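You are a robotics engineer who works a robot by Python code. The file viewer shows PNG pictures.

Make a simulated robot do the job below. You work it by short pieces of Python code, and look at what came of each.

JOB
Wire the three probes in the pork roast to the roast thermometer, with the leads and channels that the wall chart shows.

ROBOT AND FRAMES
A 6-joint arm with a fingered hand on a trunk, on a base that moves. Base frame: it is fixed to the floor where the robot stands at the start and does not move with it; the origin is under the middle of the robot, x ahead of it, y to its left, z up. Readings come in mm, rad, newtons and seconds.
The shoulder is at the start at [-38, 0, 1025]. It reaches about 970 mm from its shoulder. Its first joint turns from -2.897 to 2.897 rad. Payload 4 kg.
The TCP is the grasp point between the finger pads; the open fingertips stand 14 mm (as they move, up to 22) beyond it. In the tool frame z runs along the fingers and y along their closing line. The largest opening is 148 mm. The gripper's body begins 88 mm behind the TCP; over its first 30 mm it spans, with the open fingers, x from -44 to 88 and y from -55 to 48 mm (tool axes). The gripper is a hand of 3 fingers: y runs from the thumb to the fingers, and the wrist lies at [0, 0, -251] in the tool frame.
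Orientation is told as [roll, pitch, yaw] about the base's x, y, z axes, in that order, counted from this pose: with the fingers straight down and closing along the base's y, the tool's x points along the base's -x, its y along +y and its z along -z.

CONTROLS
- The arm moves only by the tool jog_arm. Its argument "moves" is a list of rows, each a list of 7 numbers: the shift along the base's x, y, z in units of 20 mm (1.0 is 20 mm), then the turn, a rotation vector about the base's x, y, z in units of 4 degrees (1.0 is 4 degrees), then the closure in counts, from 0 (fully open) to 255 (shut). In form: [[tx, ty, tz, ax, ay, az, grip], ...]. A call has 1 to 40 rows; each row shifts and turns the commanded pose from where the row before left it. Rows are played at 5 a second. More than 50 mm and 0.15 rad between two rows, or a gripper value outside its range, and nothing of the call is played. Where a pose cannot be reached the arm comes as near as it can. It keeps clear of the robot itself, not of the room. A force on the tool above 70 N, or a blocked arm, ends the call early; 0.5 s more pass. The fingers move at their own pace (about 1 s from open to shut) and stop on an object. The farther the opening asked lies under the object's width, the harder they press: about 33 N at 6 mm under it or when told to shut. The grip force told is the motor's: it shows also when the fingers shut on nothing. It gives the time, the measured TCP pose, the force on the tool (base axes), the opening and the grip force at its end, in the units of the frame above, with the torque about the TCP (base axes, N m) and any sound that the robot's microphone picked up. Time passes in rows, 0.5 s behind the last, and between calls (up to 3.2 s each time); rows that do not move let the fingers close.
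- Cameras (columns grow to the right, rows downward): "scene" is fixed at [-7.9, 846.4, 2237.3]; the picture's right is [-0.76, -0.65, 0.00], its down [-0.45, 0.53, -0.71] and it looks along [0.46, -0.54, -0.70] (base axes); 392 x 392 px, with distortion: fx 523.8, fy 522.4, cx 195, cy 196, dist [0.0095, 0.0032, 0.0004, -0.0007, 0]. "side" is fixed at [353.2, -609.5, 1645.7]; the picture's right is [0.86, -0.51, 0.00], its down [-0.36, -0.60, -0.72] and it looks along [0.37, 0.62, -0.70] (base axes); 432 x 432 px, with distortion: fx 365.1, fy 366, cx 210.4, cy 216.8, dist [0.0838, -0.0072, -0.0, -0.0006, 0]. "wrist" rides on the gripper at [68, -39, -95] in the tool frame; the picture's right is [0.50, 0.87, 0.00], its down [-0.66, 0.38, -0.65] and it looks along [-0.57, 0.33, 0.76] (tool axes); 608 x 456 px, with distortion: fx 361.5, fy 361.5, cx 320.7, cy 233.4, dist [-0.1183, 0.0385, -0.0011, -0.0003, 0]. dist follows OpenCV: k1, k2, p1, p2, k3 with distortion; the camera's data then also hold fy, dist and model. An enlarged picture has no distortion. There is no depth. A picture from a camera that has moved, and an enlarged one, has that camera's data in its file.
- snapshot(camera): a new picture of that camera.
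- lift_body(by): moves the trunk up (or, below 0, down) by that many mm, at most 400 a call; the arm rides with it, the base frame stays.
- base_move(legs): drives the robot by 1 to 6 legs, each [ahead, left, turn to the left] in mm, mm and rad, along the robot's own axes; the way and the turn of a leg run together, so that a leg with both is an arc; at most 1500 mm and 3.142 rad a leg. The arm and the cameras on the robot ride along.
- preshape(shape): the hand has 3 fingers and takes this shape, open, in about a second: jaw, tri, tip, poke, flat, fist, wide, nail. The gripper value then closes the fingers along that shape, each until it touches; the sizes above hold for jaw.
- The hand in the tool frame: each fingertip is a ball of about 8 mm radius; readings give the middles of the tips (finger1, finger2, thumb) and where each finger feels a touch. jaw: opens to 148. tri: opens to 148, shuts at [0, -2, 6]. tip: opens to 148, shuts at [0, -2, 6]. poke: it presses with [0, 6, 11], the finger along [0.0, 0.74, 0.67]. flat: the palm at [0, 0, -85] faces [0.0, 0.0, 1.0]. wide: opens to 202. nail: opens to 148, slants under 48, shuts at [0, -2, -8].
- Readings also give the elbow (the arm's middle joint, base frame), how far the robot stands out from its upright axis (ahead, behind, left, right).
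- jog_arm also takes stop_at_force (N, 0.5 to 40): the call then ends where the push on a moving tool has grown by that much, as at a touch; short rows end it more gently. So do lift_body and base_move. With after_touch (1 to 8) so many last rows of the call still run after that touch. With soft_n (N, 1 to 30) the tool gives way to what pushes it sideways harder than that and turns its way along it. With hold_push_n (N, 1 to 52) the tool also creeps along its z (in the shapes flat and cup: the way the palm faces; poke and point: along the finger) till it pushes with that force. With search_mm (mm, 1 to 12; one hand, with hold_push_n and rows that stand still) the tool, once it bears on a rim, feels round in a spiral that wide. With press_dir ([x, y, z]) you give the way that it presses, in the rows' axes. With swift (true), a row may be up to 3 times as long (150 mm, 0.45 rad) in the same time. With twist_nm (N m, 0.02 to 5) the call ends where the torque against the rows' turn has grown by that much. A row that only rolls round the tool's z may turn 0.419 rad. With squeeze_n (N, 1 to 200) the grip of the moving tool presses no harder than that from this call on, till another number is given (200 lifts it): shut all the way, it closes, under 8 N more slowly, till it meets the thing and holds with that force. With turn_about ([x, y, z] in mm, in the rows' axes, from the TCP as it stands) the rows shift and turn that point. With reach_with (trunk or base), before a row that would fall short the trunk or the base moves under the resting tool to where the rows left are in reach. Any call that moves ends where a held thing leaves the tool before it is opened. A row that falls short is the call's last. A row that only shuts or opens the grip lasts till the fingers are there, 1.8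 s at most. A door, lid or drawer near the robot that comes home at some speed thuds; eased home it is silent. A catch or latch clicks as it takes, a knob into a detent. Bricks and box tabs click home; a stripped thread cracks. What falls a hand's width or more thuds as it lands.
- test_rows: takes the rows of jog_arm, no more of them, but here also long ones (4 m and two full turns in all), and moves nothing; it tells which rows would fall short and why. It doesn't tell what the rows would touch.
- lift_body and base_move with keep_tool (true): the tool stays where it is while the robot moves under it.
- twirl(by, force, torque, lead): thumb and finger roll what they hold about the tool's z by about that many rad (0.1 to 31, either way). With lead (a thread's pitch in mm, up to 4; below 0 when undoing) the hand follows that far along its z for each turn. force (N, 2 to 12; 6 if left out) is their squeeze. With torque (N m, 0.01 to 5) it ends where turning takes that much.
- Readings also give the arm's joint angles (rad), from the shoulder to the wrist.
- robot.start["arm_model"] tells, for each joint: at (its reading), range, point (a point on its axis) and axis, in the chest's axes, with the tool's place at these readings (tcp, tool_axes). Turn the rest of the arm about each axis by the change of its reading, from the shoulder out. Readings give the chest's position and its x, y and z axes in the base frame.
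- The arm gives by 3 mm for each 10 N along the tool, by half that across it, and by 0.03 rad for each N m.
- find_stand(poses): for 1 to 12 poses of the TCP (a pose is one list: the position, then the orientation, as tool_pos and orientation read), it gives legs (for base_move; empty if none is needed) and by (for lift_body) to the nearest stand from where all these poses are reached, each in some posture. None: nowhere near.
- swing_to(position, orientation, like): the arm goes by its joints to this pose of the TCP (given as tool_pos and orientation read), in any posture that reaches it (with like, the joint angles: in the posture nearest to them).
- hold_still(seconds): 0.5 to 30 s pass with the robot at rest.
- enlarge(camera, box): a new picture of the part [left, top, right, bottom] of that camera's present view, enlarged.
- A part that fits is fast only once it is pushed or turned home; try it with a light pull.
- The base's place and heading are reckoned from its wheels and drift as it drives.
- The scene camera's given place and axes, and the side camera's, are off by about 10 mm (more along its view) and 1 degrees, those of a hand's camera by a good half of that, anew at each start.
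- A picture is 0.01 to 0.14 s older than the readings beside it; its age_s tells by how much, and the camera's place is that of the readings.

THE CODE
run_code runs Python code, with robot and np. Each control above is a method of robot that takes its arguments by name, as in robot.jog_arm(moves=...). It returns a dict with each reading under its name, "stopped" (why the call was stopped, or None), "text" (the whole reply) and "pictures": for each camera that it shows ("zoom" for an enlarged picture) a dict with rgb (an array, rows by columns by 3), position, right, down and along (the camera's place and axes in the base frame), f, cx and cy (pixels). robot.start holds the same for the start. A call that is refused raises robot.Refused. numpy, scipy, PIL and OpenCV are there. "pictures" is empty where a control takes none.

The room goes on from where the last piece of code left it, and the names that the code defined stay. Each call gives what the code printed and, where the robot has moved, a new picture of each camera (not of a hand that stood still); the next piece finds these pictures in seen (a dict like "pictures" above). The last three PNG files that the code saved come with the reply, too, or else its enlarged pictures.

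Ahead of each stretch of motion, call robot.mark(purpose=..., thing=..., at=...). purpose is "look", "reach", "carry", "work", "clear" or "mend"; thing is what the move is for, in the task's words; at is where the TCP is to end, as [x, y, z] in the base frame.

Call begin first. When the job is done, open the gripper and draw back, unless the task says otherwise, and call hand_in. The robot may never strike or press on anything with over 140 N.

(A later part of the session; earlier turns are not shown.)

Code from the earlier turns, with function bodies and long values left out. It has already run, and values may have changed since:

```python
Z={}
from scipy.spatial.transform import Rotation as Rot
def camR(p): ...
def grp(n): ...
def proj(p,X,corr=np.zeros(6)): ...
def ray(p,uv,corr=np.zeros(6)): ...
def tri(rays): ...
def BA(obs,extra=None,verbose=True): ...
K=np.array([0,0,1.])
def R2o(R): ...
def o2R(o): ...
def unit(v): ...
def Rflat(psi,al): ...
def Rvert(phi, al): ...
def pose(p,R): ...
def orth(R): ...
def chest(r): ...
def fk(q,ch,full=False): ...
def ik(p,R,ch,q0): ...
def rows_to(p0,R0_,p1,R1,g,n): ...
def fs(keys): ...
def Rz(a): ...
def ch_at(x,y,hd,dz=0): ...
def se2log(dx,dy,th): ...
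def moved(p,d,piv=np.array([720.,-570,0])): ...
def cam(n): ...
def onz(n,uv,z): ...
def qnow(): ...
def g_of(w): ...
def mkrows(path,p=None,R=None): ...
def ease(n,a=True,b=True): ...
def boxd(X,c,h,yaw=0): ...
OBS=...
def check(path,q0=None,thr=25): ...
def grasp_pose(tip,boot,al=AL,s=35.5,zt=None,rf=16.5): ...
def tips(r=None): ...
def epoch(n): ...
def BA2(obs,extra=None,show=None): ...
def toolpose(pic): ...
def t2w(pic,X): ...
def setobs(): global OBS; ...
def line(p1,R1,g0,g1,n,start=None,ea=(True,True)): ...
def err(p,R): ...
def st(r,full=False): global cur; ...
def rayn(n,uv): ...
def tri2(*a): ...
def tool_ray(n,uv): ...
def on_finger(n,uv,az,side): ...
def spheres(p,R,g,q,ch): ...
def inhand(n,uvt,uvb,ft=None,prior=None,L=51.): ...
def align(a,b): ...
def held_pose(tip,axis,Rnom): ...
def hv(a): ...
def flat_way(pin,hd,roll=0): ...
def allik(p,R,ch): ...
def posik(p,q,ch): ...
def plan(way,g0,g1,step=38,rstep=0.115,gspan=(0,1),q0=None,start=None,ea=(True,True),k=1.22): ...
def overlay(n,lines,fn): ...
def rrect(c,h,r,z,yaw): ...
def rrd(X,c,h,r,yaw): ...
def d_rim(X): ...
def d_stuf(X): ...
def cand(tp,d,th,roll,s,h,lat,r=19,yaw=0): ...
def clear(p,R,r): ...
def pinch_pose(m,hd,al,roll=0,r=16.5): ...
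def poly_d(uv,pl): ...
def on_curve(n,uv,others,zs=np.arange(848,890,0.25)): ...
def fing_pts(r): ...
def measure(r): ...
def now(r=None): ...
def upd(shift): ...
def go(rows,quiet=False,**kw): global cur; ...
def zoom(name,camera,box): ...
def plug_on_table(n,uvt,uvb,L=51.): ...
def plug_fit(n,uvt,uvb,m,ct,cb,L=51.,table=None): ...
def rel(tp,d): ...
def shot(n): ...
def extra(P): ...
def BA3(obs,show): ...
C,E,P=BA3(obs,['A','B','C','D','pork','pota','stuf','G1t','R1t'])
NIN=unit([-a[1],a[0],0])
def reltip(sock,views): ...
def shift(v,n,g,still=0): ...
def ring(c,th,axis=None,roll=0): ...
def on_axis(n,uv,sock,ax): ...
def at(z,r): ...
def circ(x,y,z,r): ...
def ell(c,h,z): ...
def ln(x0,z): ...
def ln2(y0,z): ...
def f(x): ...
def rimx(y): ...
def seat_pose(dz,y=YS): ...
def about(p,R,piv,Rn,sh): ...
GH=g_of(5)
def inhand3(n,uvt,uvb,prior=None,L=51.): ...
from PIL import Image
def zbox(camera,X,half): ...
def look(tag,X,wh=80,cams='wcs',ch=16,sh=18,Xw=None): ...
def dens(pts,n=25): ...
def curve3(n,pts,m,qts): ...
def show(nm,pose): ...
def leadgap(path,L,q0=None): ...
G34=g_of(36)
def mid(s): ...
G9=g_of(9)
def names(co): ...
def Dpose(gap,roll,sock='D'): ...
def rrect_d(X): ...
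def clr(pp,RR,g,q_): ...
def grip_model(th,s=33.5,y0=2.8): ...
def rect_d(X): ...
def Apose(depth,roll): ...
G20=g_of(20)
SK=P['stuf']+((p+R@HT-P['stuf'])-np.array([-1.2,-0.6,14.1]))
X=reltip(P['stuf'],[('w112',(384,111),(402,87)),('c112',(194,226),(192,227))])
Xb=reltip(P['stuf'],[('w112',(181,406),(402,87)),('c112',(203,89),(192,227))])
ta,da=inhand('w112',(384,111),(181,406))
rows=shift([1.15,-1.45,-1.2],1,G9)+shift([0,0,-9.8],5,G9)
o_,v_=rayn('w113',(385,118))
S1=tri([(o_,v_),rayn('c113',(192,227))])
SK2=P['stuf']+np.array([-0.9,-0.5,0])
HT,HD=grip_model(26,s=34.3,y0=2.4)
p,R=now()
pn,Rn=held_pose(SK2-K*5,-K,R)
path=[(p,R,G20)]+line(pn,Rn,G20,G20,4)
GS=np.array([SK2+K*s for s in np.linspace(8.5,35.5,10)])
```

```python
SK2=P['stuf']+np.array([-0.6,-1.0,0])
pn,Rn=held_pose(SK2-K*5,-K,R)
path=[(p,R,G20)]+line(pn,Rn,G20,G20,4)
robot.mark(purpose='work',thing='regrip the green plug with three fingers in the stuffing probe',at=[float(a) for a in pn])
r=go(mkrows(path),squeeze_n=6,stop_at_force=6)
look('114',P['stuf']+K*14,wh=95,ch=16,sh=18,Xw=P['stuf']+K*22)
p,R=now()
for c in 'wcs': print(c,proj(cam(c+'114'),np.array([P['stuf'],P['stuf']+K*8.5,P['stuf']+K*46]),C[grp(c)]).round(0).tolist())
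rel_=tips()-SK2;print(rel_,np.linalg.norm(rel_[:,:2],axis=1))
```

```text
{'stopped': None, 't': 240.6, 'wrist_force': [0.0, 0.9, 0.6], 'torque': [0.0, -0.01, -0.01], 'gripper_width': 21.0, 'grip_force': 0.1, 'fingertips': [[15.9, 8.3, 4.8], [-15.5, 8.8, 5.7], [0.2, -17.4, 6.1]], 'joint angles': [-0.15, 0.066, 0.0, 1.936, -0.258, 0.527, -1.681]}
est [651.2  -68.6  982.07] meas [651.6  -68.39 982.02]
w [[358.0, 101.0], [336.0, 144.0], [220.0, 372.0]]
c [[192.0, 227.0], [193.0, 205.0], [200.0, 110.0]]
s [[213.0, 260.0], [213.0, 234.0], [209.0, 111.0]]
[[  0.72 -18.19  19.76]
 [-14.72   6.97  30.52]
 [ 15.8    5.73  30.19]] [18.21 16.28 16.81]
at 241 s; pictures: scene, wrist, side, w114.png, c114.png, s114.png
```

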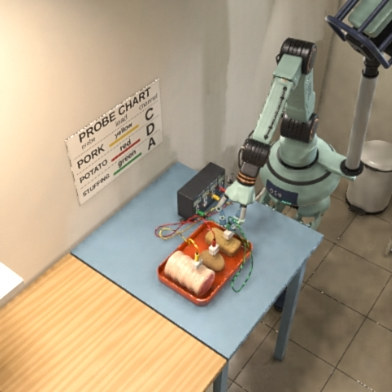

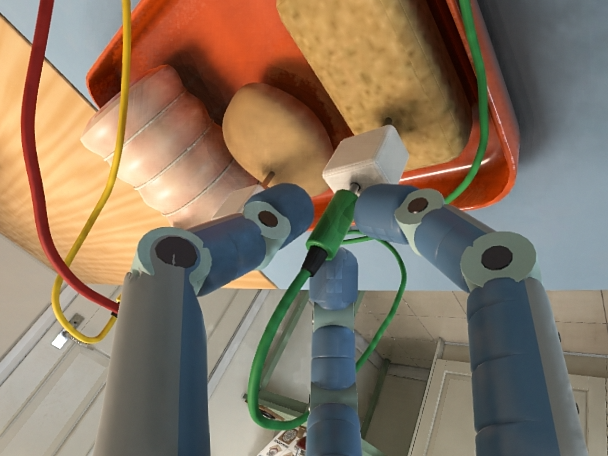

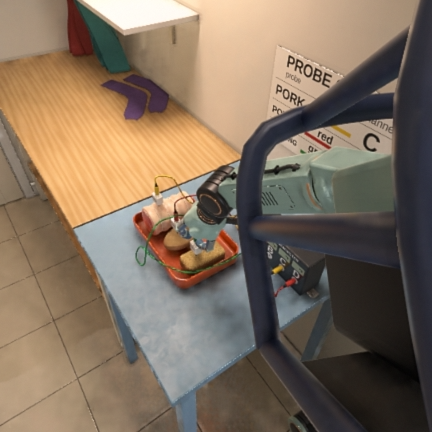

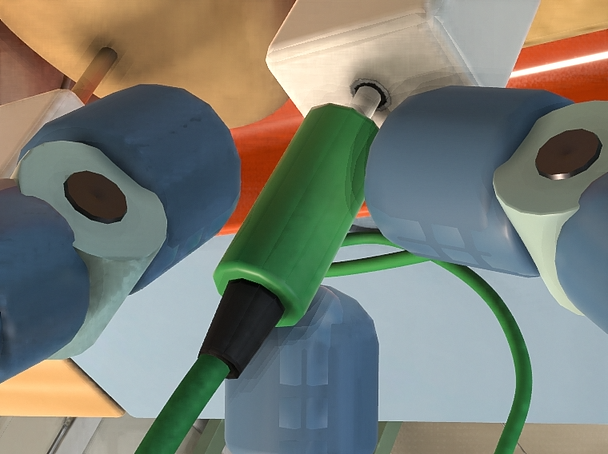

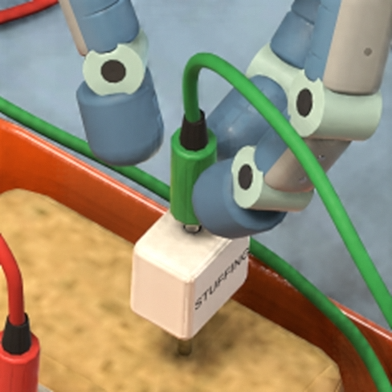

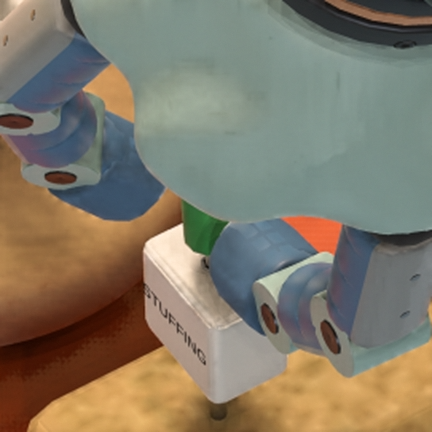

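```python
p,R=now()
robot.mark(purpose='work',thing='press the green plug into the stuffing probe',at=[float(a) for a in p-K*10])
r=go(shift(np.array([-0.6,-0.2,0]),1,g_of(12))+shift(-K*1.2,1,GH)+[[0,0,0,0,0,0,GH]],squeeze_n=22)
if r['grip_force']>10 and np.linalg.norm(r['wrist_force'])<12:
    r=go(shift(-K*13.5,6,GH),stop_at_force=20)
look('115',P['stuf']+K*12,wh=95,ch=16,sh=18,Xw=P['stuf']+K*14)
```

```text
{'stopped': None, 't': 242.1, 'wrist_force': [-0.8, -2.1, 1.6], 'torque': [-0.08, 0.01, 0.0], 'gripper_width': 18.8, 'grip_force': 21.7, 'fingertips': [[8.6, 4.6, 2.3], [-9.8, 6.8, 3.4], [-0.1, -13.1, 3.3]], 'touch': [[5.2, 3.2, 9.4], [-5.8, 3.2, 3.2], [-1.4, -8.2, 3.1]], 'joint angles': [-0.15, 0.065, 0.0, 1.941, -0.26, 0.525, -1.677]}
est [650.94 -68.91 981.2 ] meas [651.58 -69.11 981.81]
{'stopped': None, 't': 243.7, 'wrist_force': [-0.3, -4.2, 10.1], 'torque': [-0.09, -0.05, -0.03], 'gripper_width': 19.7, 'grip_force': 22.2, 'fingertips': [[8.2, 4.3, 2.4], [-10.2, 5.8, 3.0], [-0.1, -13.1, 3.3]], 'touch': [[6.0, 2.9, 9.3], [-7.2, 1.6, 2.8], [-1.3, -7.9, 3.6]], 'joint angles': [-0.152, 0.077, 0.0, 1.957, -0.278, 0.496, -1.658], 'heard': 'snap'}
est [650.88 -69.21 969.06] meas [650.72 -69.98 972.57]
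at 244 s; pictures: scene, wrist, side, w115.png, c115.png, s115.png
```

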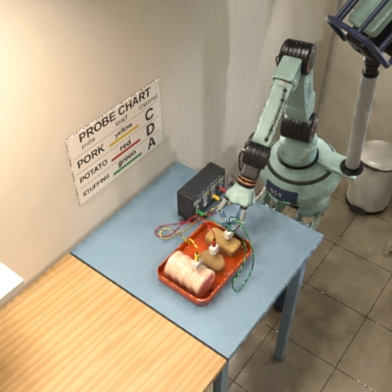

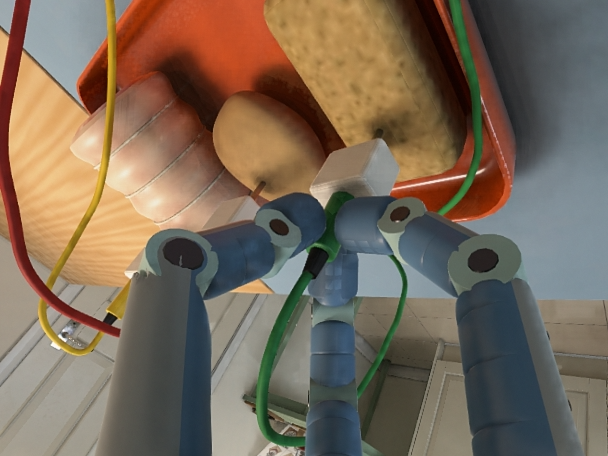

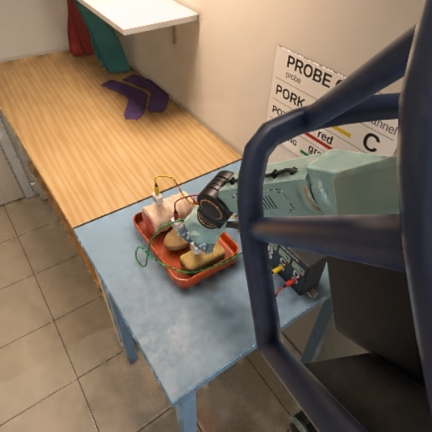

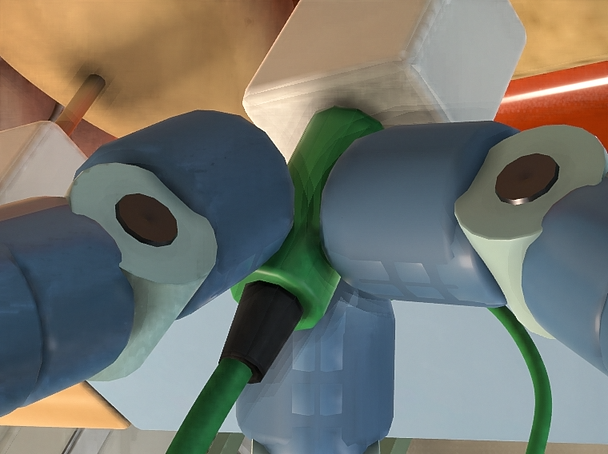

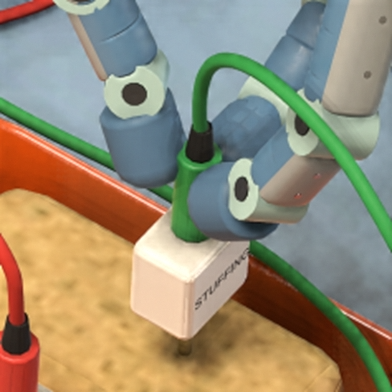

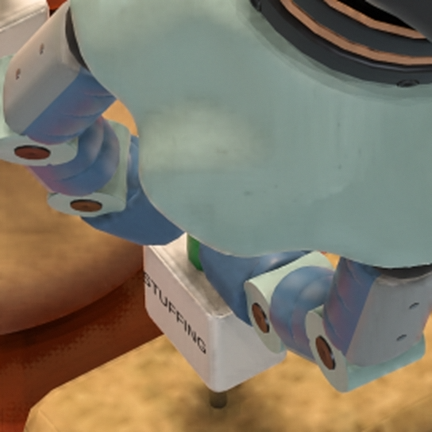

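```python
p,R=now()
robot.mark(purpose='work',thing='light pull on the green plug in the stuffing probe',at=[float(a) for a in p+K*7])
r=go(shift([0,-0.7,7.0],2,GH,still=2))
p,R=now()
OBS['pl_stuf']=(np.array([651.,-64.5,970]),np.array([6.,6,19]),0)
p1_=p+np.array([0,-22,50]);pend=np.array([655,-165,1110.])
pathE=[(p,R,g_of(24)),(p+np.array([0,-1,1.5]),R,G34)]+plan([(p1_,R),(pend,None),(pend+np.array([0,-10,8]),R)],G34,0,gspan=(0.4,0.95),step=28,start=(p+np.array([0,-1,1.5]),R))
q_=qnow();ch=chest(cur)
for a,B,g in pathE:
    q_=ik(a,B,ch,q_)[0];print(a.round(0),round(g),q_,{k:v[0] for k,v in clr(a,B,g,q_).items()})
```

```text
{'stopped': None, 't': 244.9, 'wrist_force': [-2.3, -1.1, 1.0], 'mean force': [-0.89, -1.36, 0.06], 'torque': [-0.09, 0.03, 0.01], 'gripper_width': 18.0, 'grip_force': 16.0, 'fingertips': [[9.3, 3.8, 3.9], [-10.6, 6.4, 3.5], [-0.6, -12.5, 4.1]], 'touch': [[5.6, 2.5, 8.3], [-7.5, 1.9, 2.7], [-1.2, -7.7, 3.2]], 'joint angles': [-0.15, 0.075, 0.0, 1.951, -0.267, 0.506, -1.67]}
est [650.98 -69.91 975.62] meas [651.31 -69.91 974.23]
[[-0.15  0.07  1.95 -0.27  0.51 -1.67]
 [-0.16 -0.04  1.94 -0.24  0.63 -1.7 ]
 [-0.22 -0.29  1.98 -0.23  0.85 -1.7 ]
 [-0.23 -0.32  1.99 -0.23  0.88 -1.7 ]]
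[651. -70. 976.] 214 [-0.15  0.07  1.95 -0.27  0.51 -1.67] {'rim': 66.5, 'p_stuf': 5.6, 'pl_stuf': 1.5}
[651. -71. 977.] 193 [-0.15  0.07  1.95 -0.27  0.51 -1.67] {'rim': 63.8, 'p_stuf': 10.0, 'pl_stuf': 6.8}
[651. -76. 991.] 193 [-0.15  0.04  1.95 -0.26  0.54 -1.68] {'rim': 76.7, 'pl_stuf': 6.7}
[ 651.  -86. 1015.] 193 [-0.16 -0.01  1.95 -0.24  0.6  -1.7 ] {'rim': 99.7}
[ 651.  -99. 1037.] 193 [-0.17 -0.07  1.95 -0.24  0.66 -1.7 ] {'rim': 122.7}
[ 652. -115. 1058.] 158 [-0.18 -0.13  1.95 -0.23  0.71 -1.7 ] {'rim': 142.8}
[ 654. -132. 1078.] 114 [-0.19 -0.19  1.96 -0.23  0.76 -1.7 ] {'rim': 164.7}
[ 655. -151. 1097.] 70 [-0.21 -0.25  1.97 -0.23  0.81 -1.7 ] {'rim': 188.9}
[ 655. -167. 1111.] 26 [-0.22 -0.3   1.98 -0.23  0.85 -1.7 ] {'rim': 210.6}
[ 655. -175. 1118.] 0 [-0.23 -0.32  1.99 -0.23  0.88 -1.7 ] {'rim': 222.1}
at 245 s; pictures: scene, wrist, side
```

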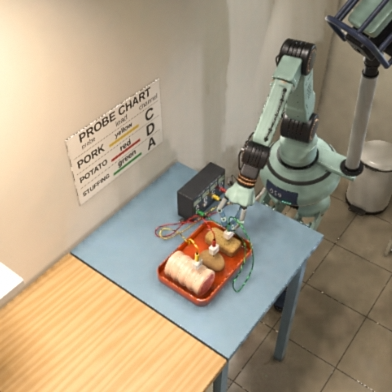

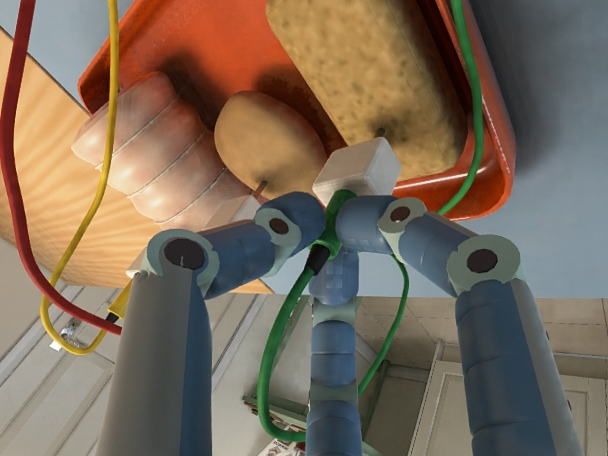

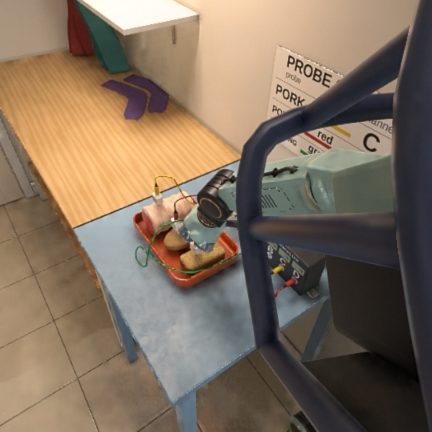

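```python
r=go(shift([0,0,1.6],1,GH,still=2))
if r['mean force'][2]<-1.5:
    p,R=now()
    p1_=p+np.array([0,-26,48]);pend=np.array([655,-175,1115.])
    pst=p+np.array([0,-2,0])
    pathE=[(p-K*1,R,g_of(26)),(pst,R,G34)]+plan([(p1_,R),(pend,R)],G34,0,gspan=(0.45,0.95),step=24,start=(pst,R))
    robot.mark(purpose='clear',thing='green plug in the stuffing probe',at=[float(a) for a in pend])
    r=go(mkrows(pathE)+[[0,0,0,0,0,0,0]],squeeze_n=200)
    zoom('c116','scene',[145,160,275,290]);Image.fromarray(Z['c116']['rgb']).resize((980,980),Image.BICUBIC).save('c116.png')
    zoom('c117','scene',[62,75,172,205]);Image.fromarray(Z['c117']['rgb']).save('c117.png')
    zoom('s116','side',[125,170,245,290]);Image.fromarray(Z['s116']['rgb']).resize((864,864),Image.BICUBIC).save('s116.png')
```

```text
{'stopped': None, 't': 246.4, 'wrist_force': [-0.6, -1.9, -2.0], 'mean force': [-0.78, -1.3, -0.66], 'torque': [-0.12, 0.03, 0.0], 'gripper_width': 17.7, 'grip_force': 21.8, 'fingertips': [[9.3, 3.8, 3.9], [-10.6, 6.4, 3.5], [-0.6, -12.5, 4.1]], 'touch': [[4.6, 2.8, 8.9], [-7.4, 2.1, 2.8], [-0.8, -8.1, 3.1]], 'joint angles': [-0.15, 0.073, 0.0, 1.946, -0.265, 0.513, -1.672]}
est [650.98 -69.79 976.8 ] meas [650.99 -69.37 975.24]
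at 246 s; pictures: scene, wrist, side
```

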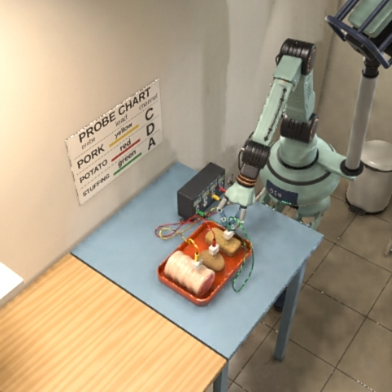

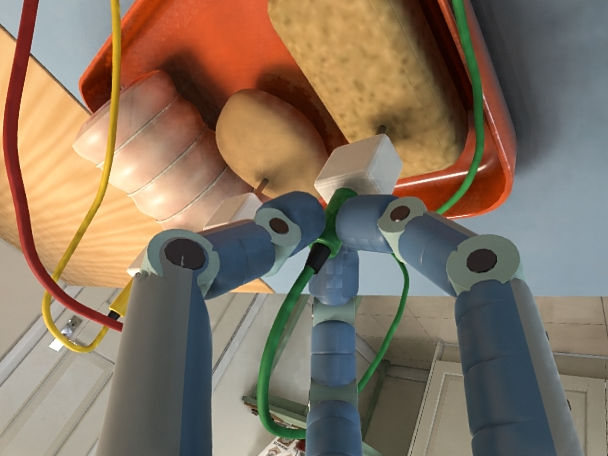

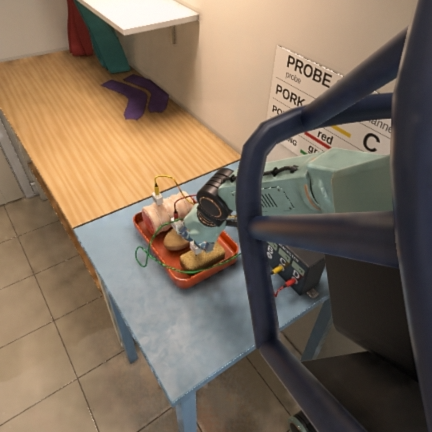

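```python
look('118',P['stuf']+K*12,wh=95,ch=16,sh=18,Xw=P['stuf']+K*14)
a=np.hstack([Z['c115']['rgb'][100:300,120:280],Z['c118']['rgb'][100:300,120:280]])
Image.fromarray(a).resize((1280,800),Image.BICUBIC).save('cmp.png')
a=np.hstack([Z['w115']['rgb'][0:400,180:540],Z['w118']['rgb'][0:400,180:540]])
Image.fromarray(a).resize((1296,720),Image.BICUBIC).save('cmpw.png')
a=np.hstack([Z['s115']['rgb'][200:420,120:300],Z['s118']['rgb'][200:420,120:300]])
Image.fromarray(a).resize((1080,660),Image.BICUBIC).save('cmps.png')
```

```text
at 246 s; pictures: cmp.png, cmpw.png, cmps.png
```

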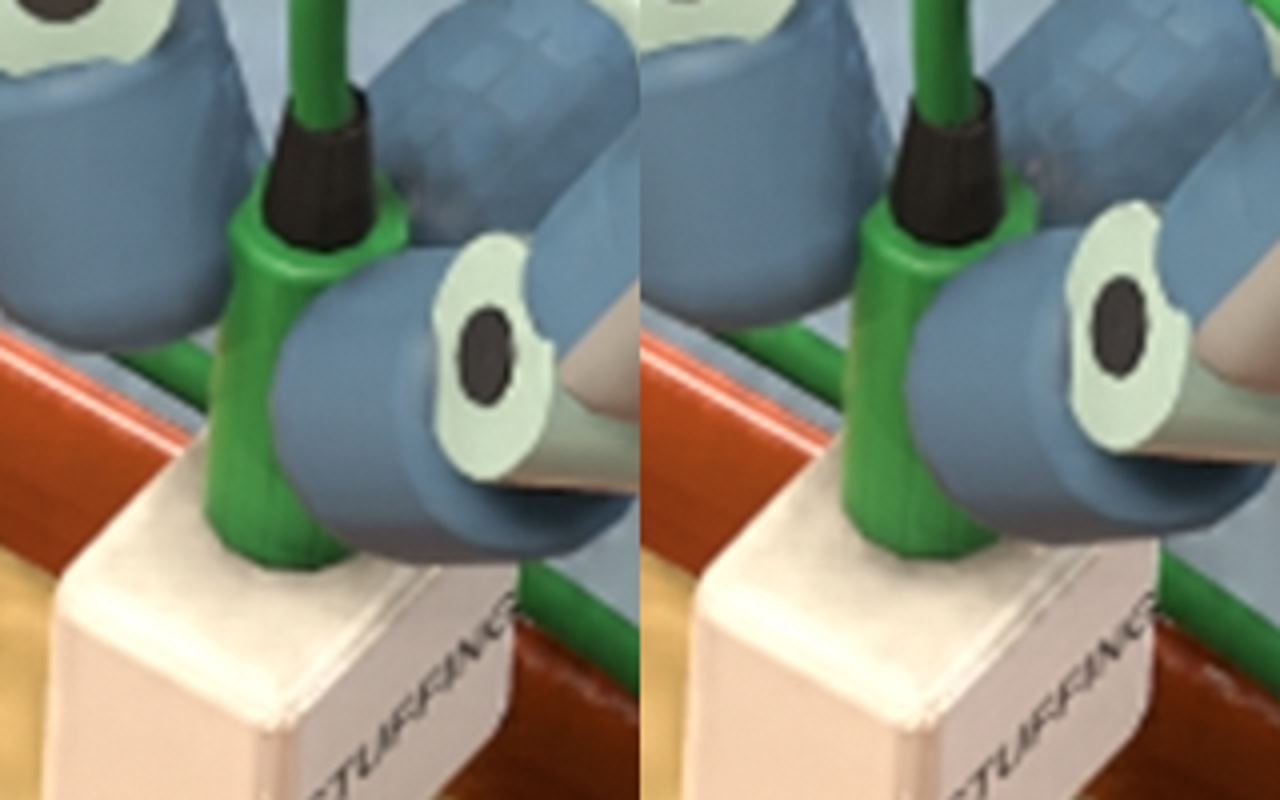

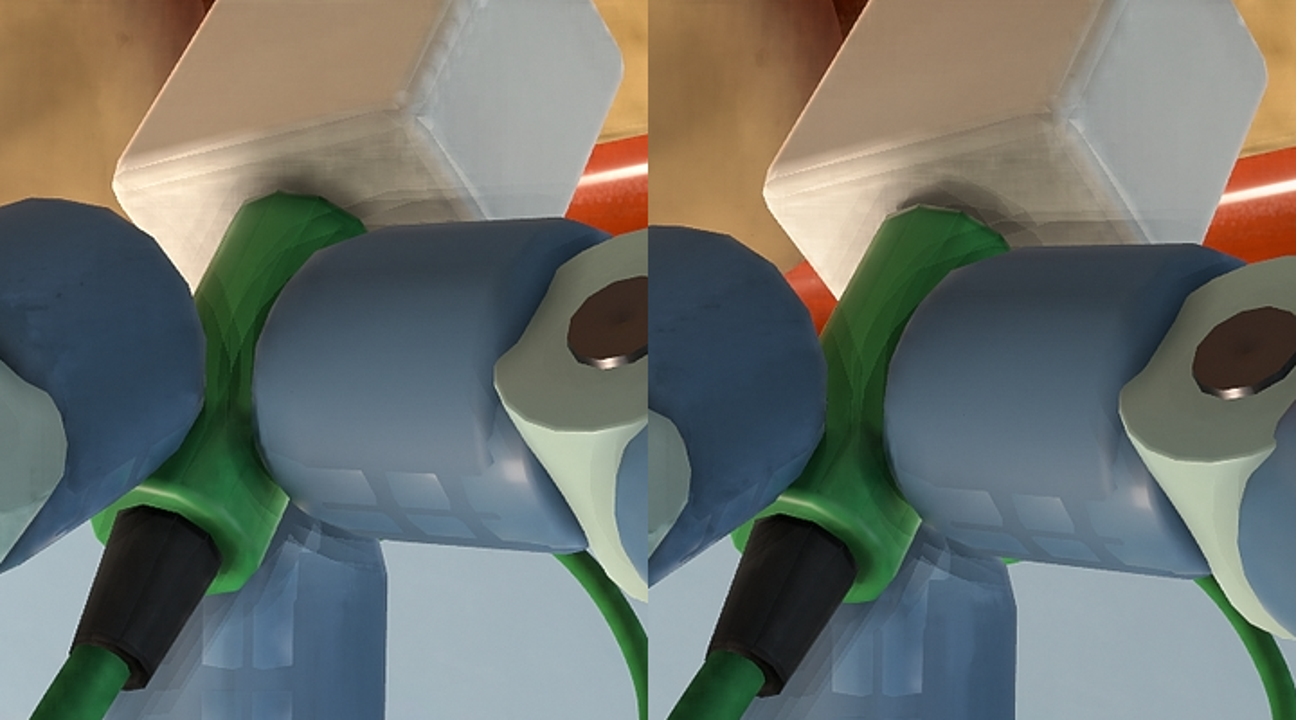

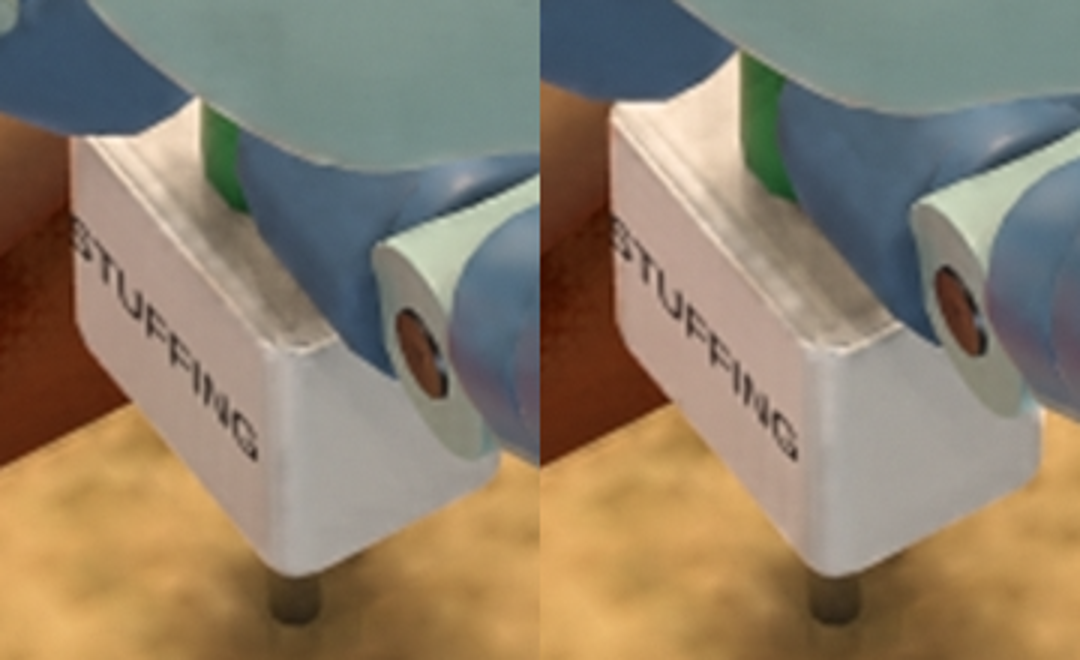

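```python
look('119',P['pota']+K*10,ch=16,cams='c');look('120',P['D']-NIN*15,ch=16,cams='c');look('121',P['A']-NIN*12,ch=14,cams='c')
def sbs(a,b,box,fn,k=4):
    l,t,r_,bt=box;im=np.hstack([Z[a]['rgb'][t:bt,l:r_],Z[b]['rgb'][t:bt,l:r_]]).copy()
    im=np.array(Image.fromarray(im).resize((im.shape[1]*k,im.shape[0]*k),Image.BICUBIC))
    Image.fromarray(im).save(fn)
sbs('c90','c119',(130,90,290,290),'cmp1.png');sbs('c74','c120',(120,130,300,290),'cmp2.png');sbs('c104','c121',(120,120,310,280),'cmp3.png',3)
```

```text
at 246 s; pictures: cmp1.png, cmp2.png, cmp3.png
```

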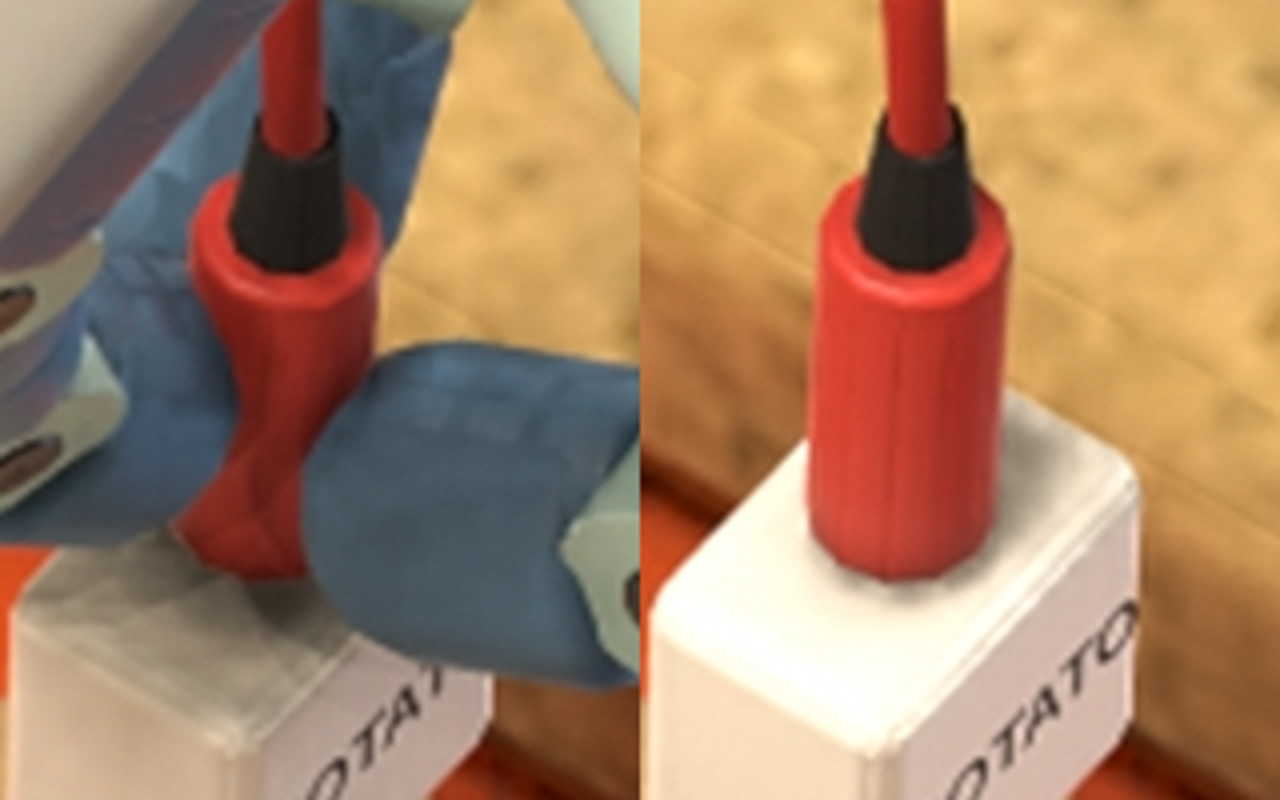

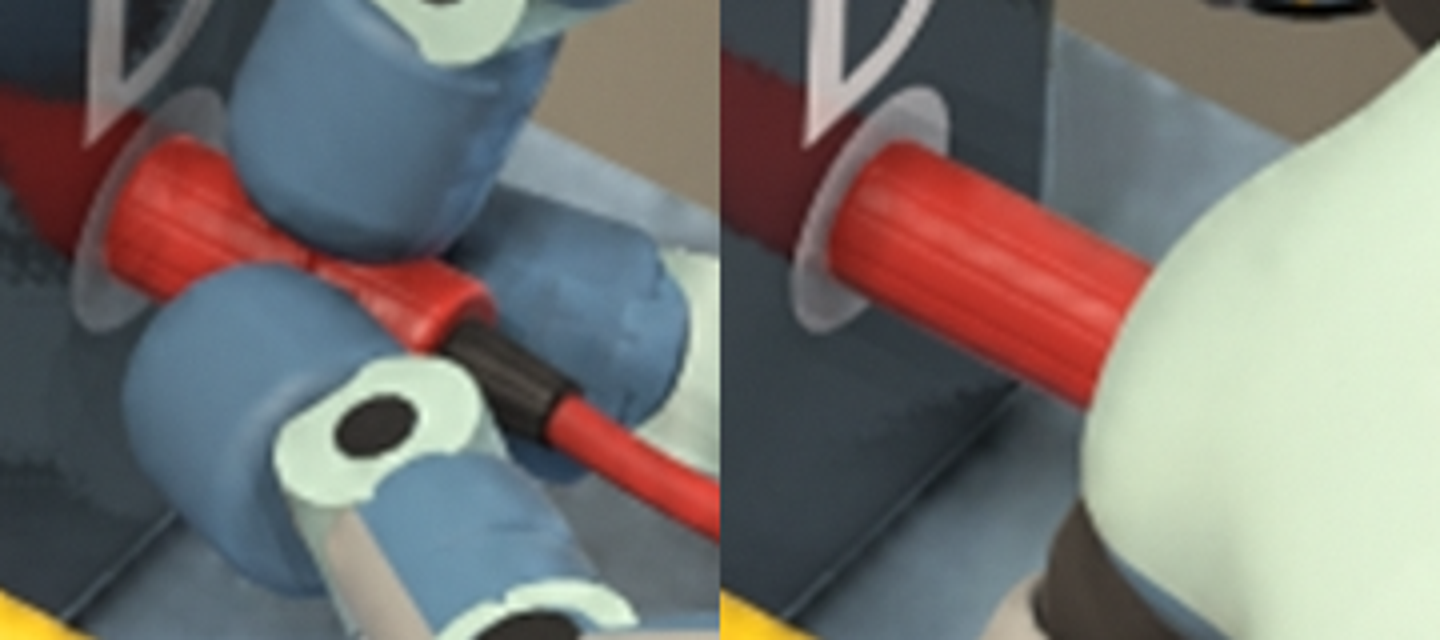

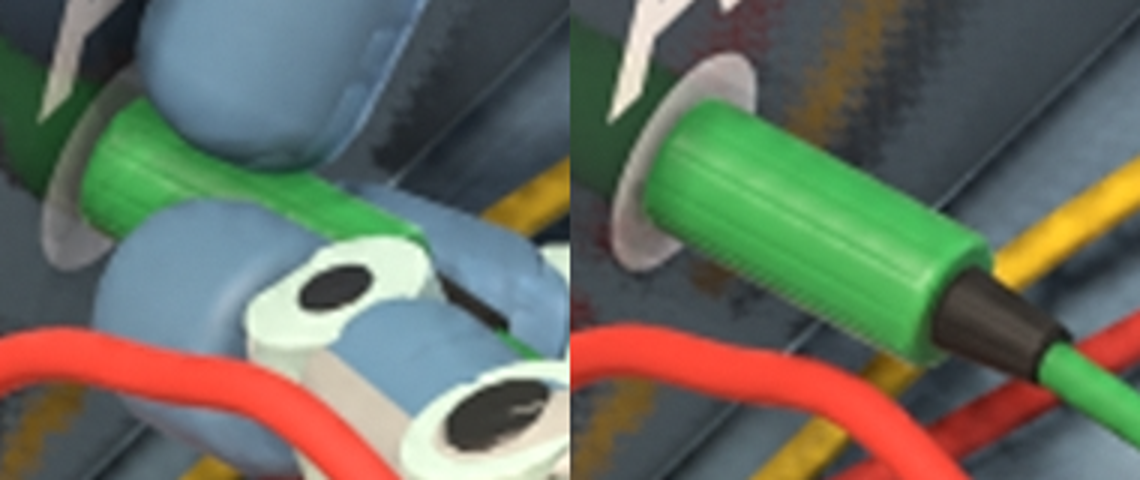

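```python
p,R=now()
robot.mark(purpose='work',thing='press the green plug home again in the stuffing probe',at=[float(a) for a in p-K*4])
r=go(shift([0.2,-0.3,-9.6],4,GH,still=2),stop_at_force=20)
look('122',P['stuf']+K*12,wh=95,ch=16,sh=18,Xw=P['stuf']+K*14)
sbs('c115','c122',(120,100,280,300),'cmp1.png');sbs('s115','s122',(120,200,300,420),'cmp2.png',3);sbs('w115','w122',(180,0,540,400),'cmp3.png',2)
```

```text
{'stopped': None, 't': 247.7, 'wrist_force': [-0.7, -5.7, 7.4], 'mean force': [-0.52, -4.44, 8.07], 'torque': [-0.13, 0.0, -0.03], 'gripper_width': 18.7, 'grip_force': 22.2, 'fingertips': [[8.0, 3.7, 2.1], [-10.8, 5.5, 4.1], [-0.6, -12.5, 4.1]], 'touch': [[5.3, 3.1, 9.3], [-6.8, 2.4, 3.3], [-1.3, -8.3, 2.9]], 'joint angles': [-0.15, 0.075, 0.0, 1.957, -0.271, 0.497, -1.665]}
est [651.12 -69.97 968.35] meas [650.87 -69.47 972.99]
at 248 s; pictures: scene, wrist, side, cmp1.png, cmp2.png, cmp3.png
```

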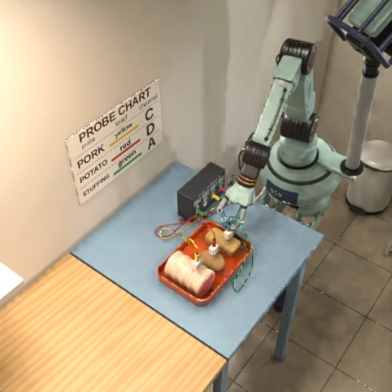

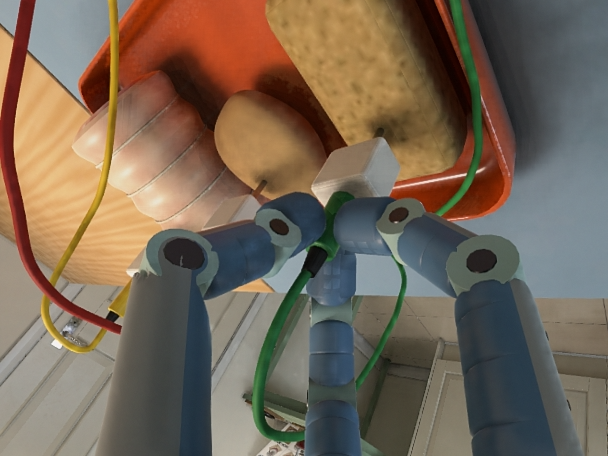

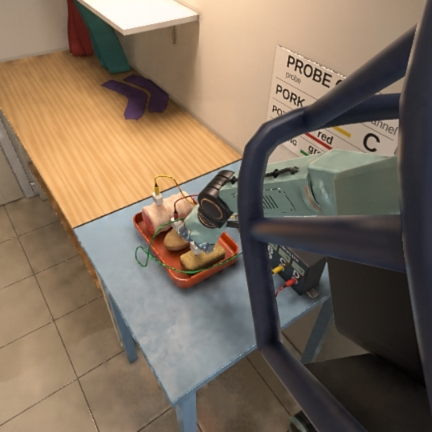

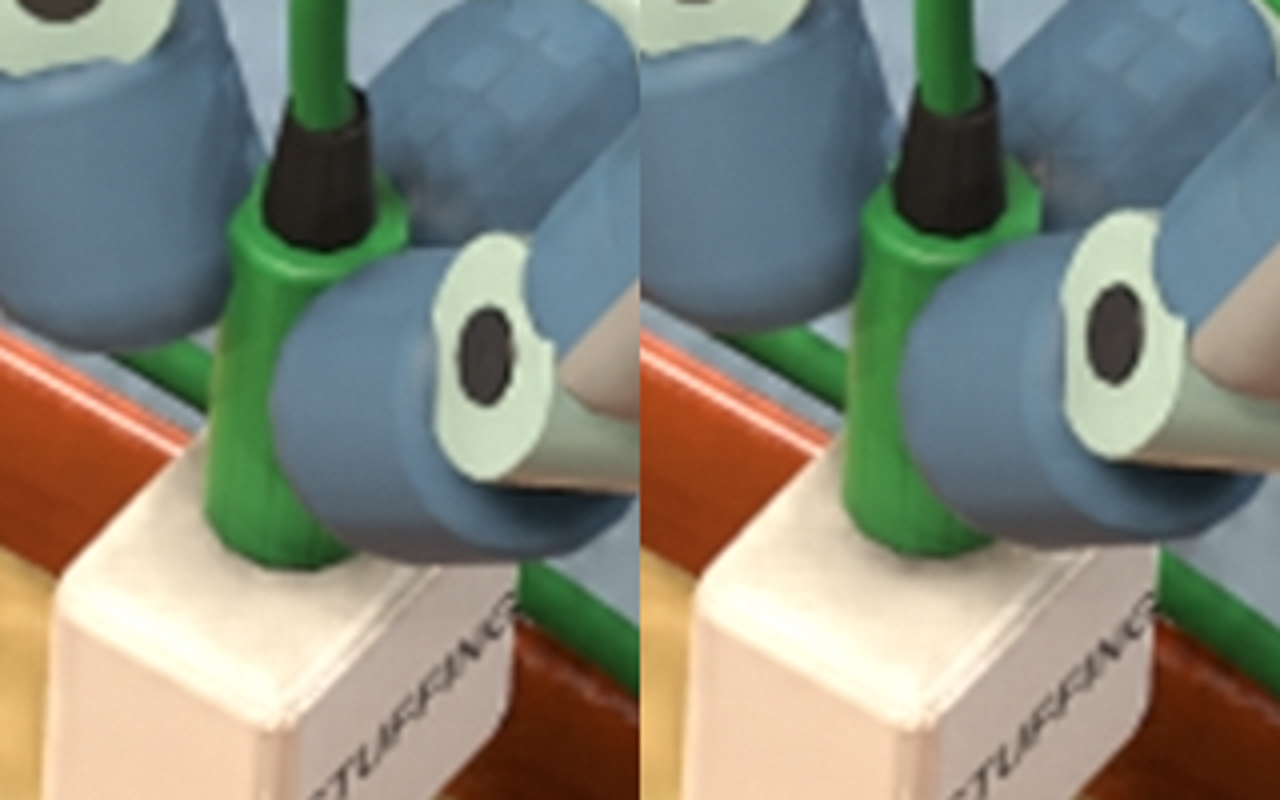

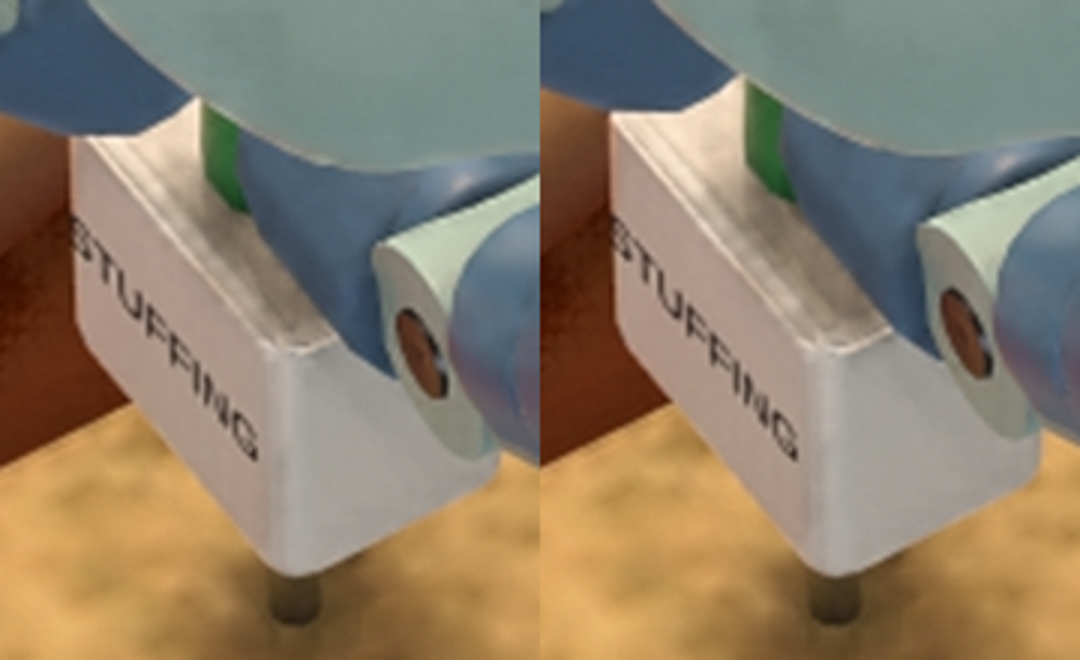

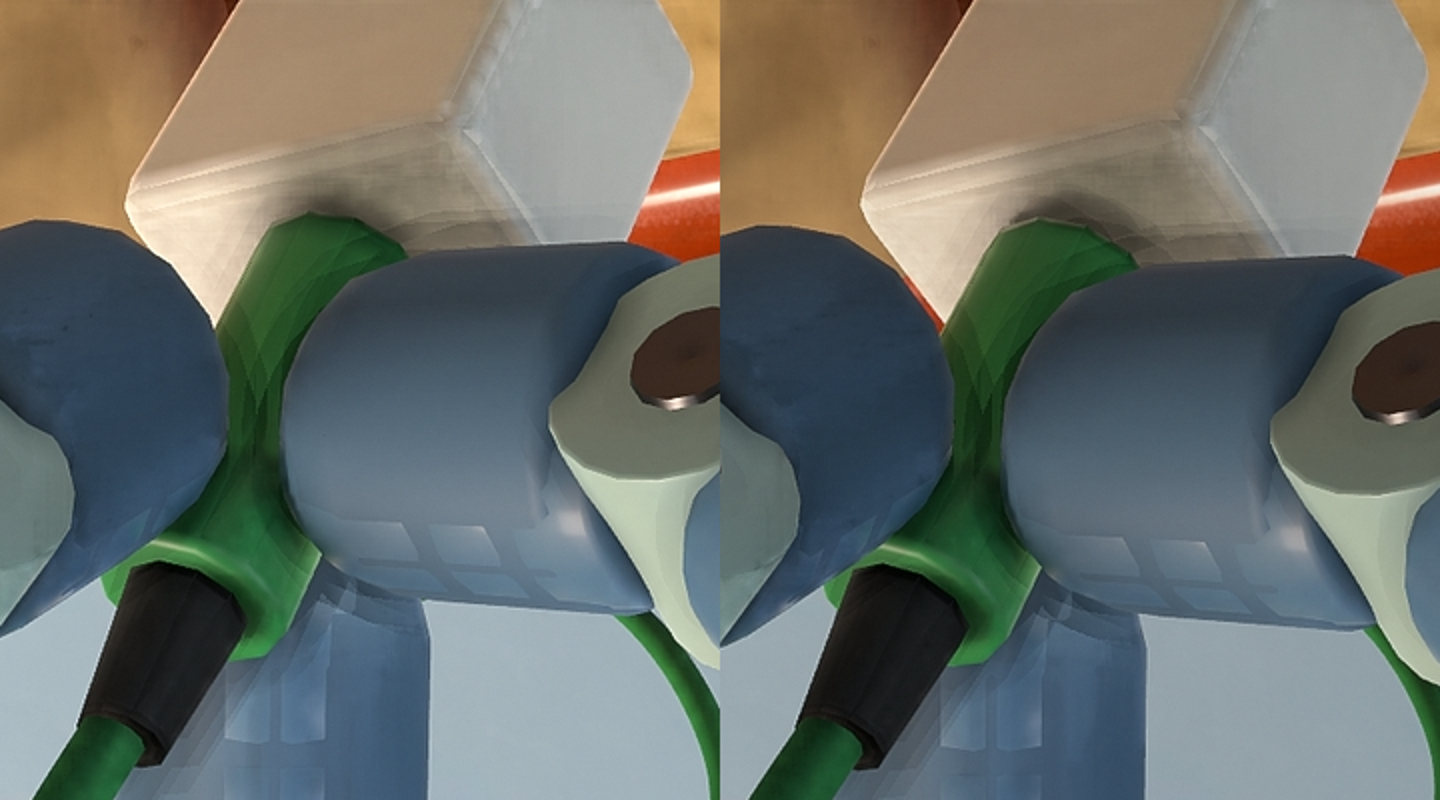

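```python
rows=[[0,-0.55/20,-0.5/20,-2.5/4,0,0,GH]]*2+shift([0,-0.5,-5.0],4,GH,still=2)
r=go(rows,stop_at_force=12)
look('123',P['stuf']+K*12,wh=95,ch=16,sh=18,Xw=P['stuf']+K*14)
sbs('c115','c123',(120,100,280,300),'cmp1.png');sbs('s115','s123',(120,200,300,420),'cmp2.png',3);sbs('w115','w123',(180,0,540,400),'cmp3.png',2)
```

```text
{'stopped': None, 't': 249.8, 'wrist_force': [-1.7, 0.4, 16.3], 'mean force': [-2.01, 1.03, 16.1], 'torque': [0.03, -0.01, 0.03], 'gripper_width': 19.5, 'grip_force': 21.6, 'fingertips': [[6.5, 3.1, 1.1], [-11.2, 4.8, 2.5], [-0.8, -12.8, 2.7]], 'touch': [[4.0, 1.3, 7.1], [-6.3, 2.2, 3.0], [-0.8, -9.1, 3.3]], 'joint angles': [-0.14, 0.106, 0.0, 1.89, -0.187, 0.599, -1.752]}
est [651.13 -71.44 964.21] meas [651.18 -70.88 972.23]
at 250 s; pictures: scene, wrist, side, cmp1.png, cmp2.png, cmp3.png
```

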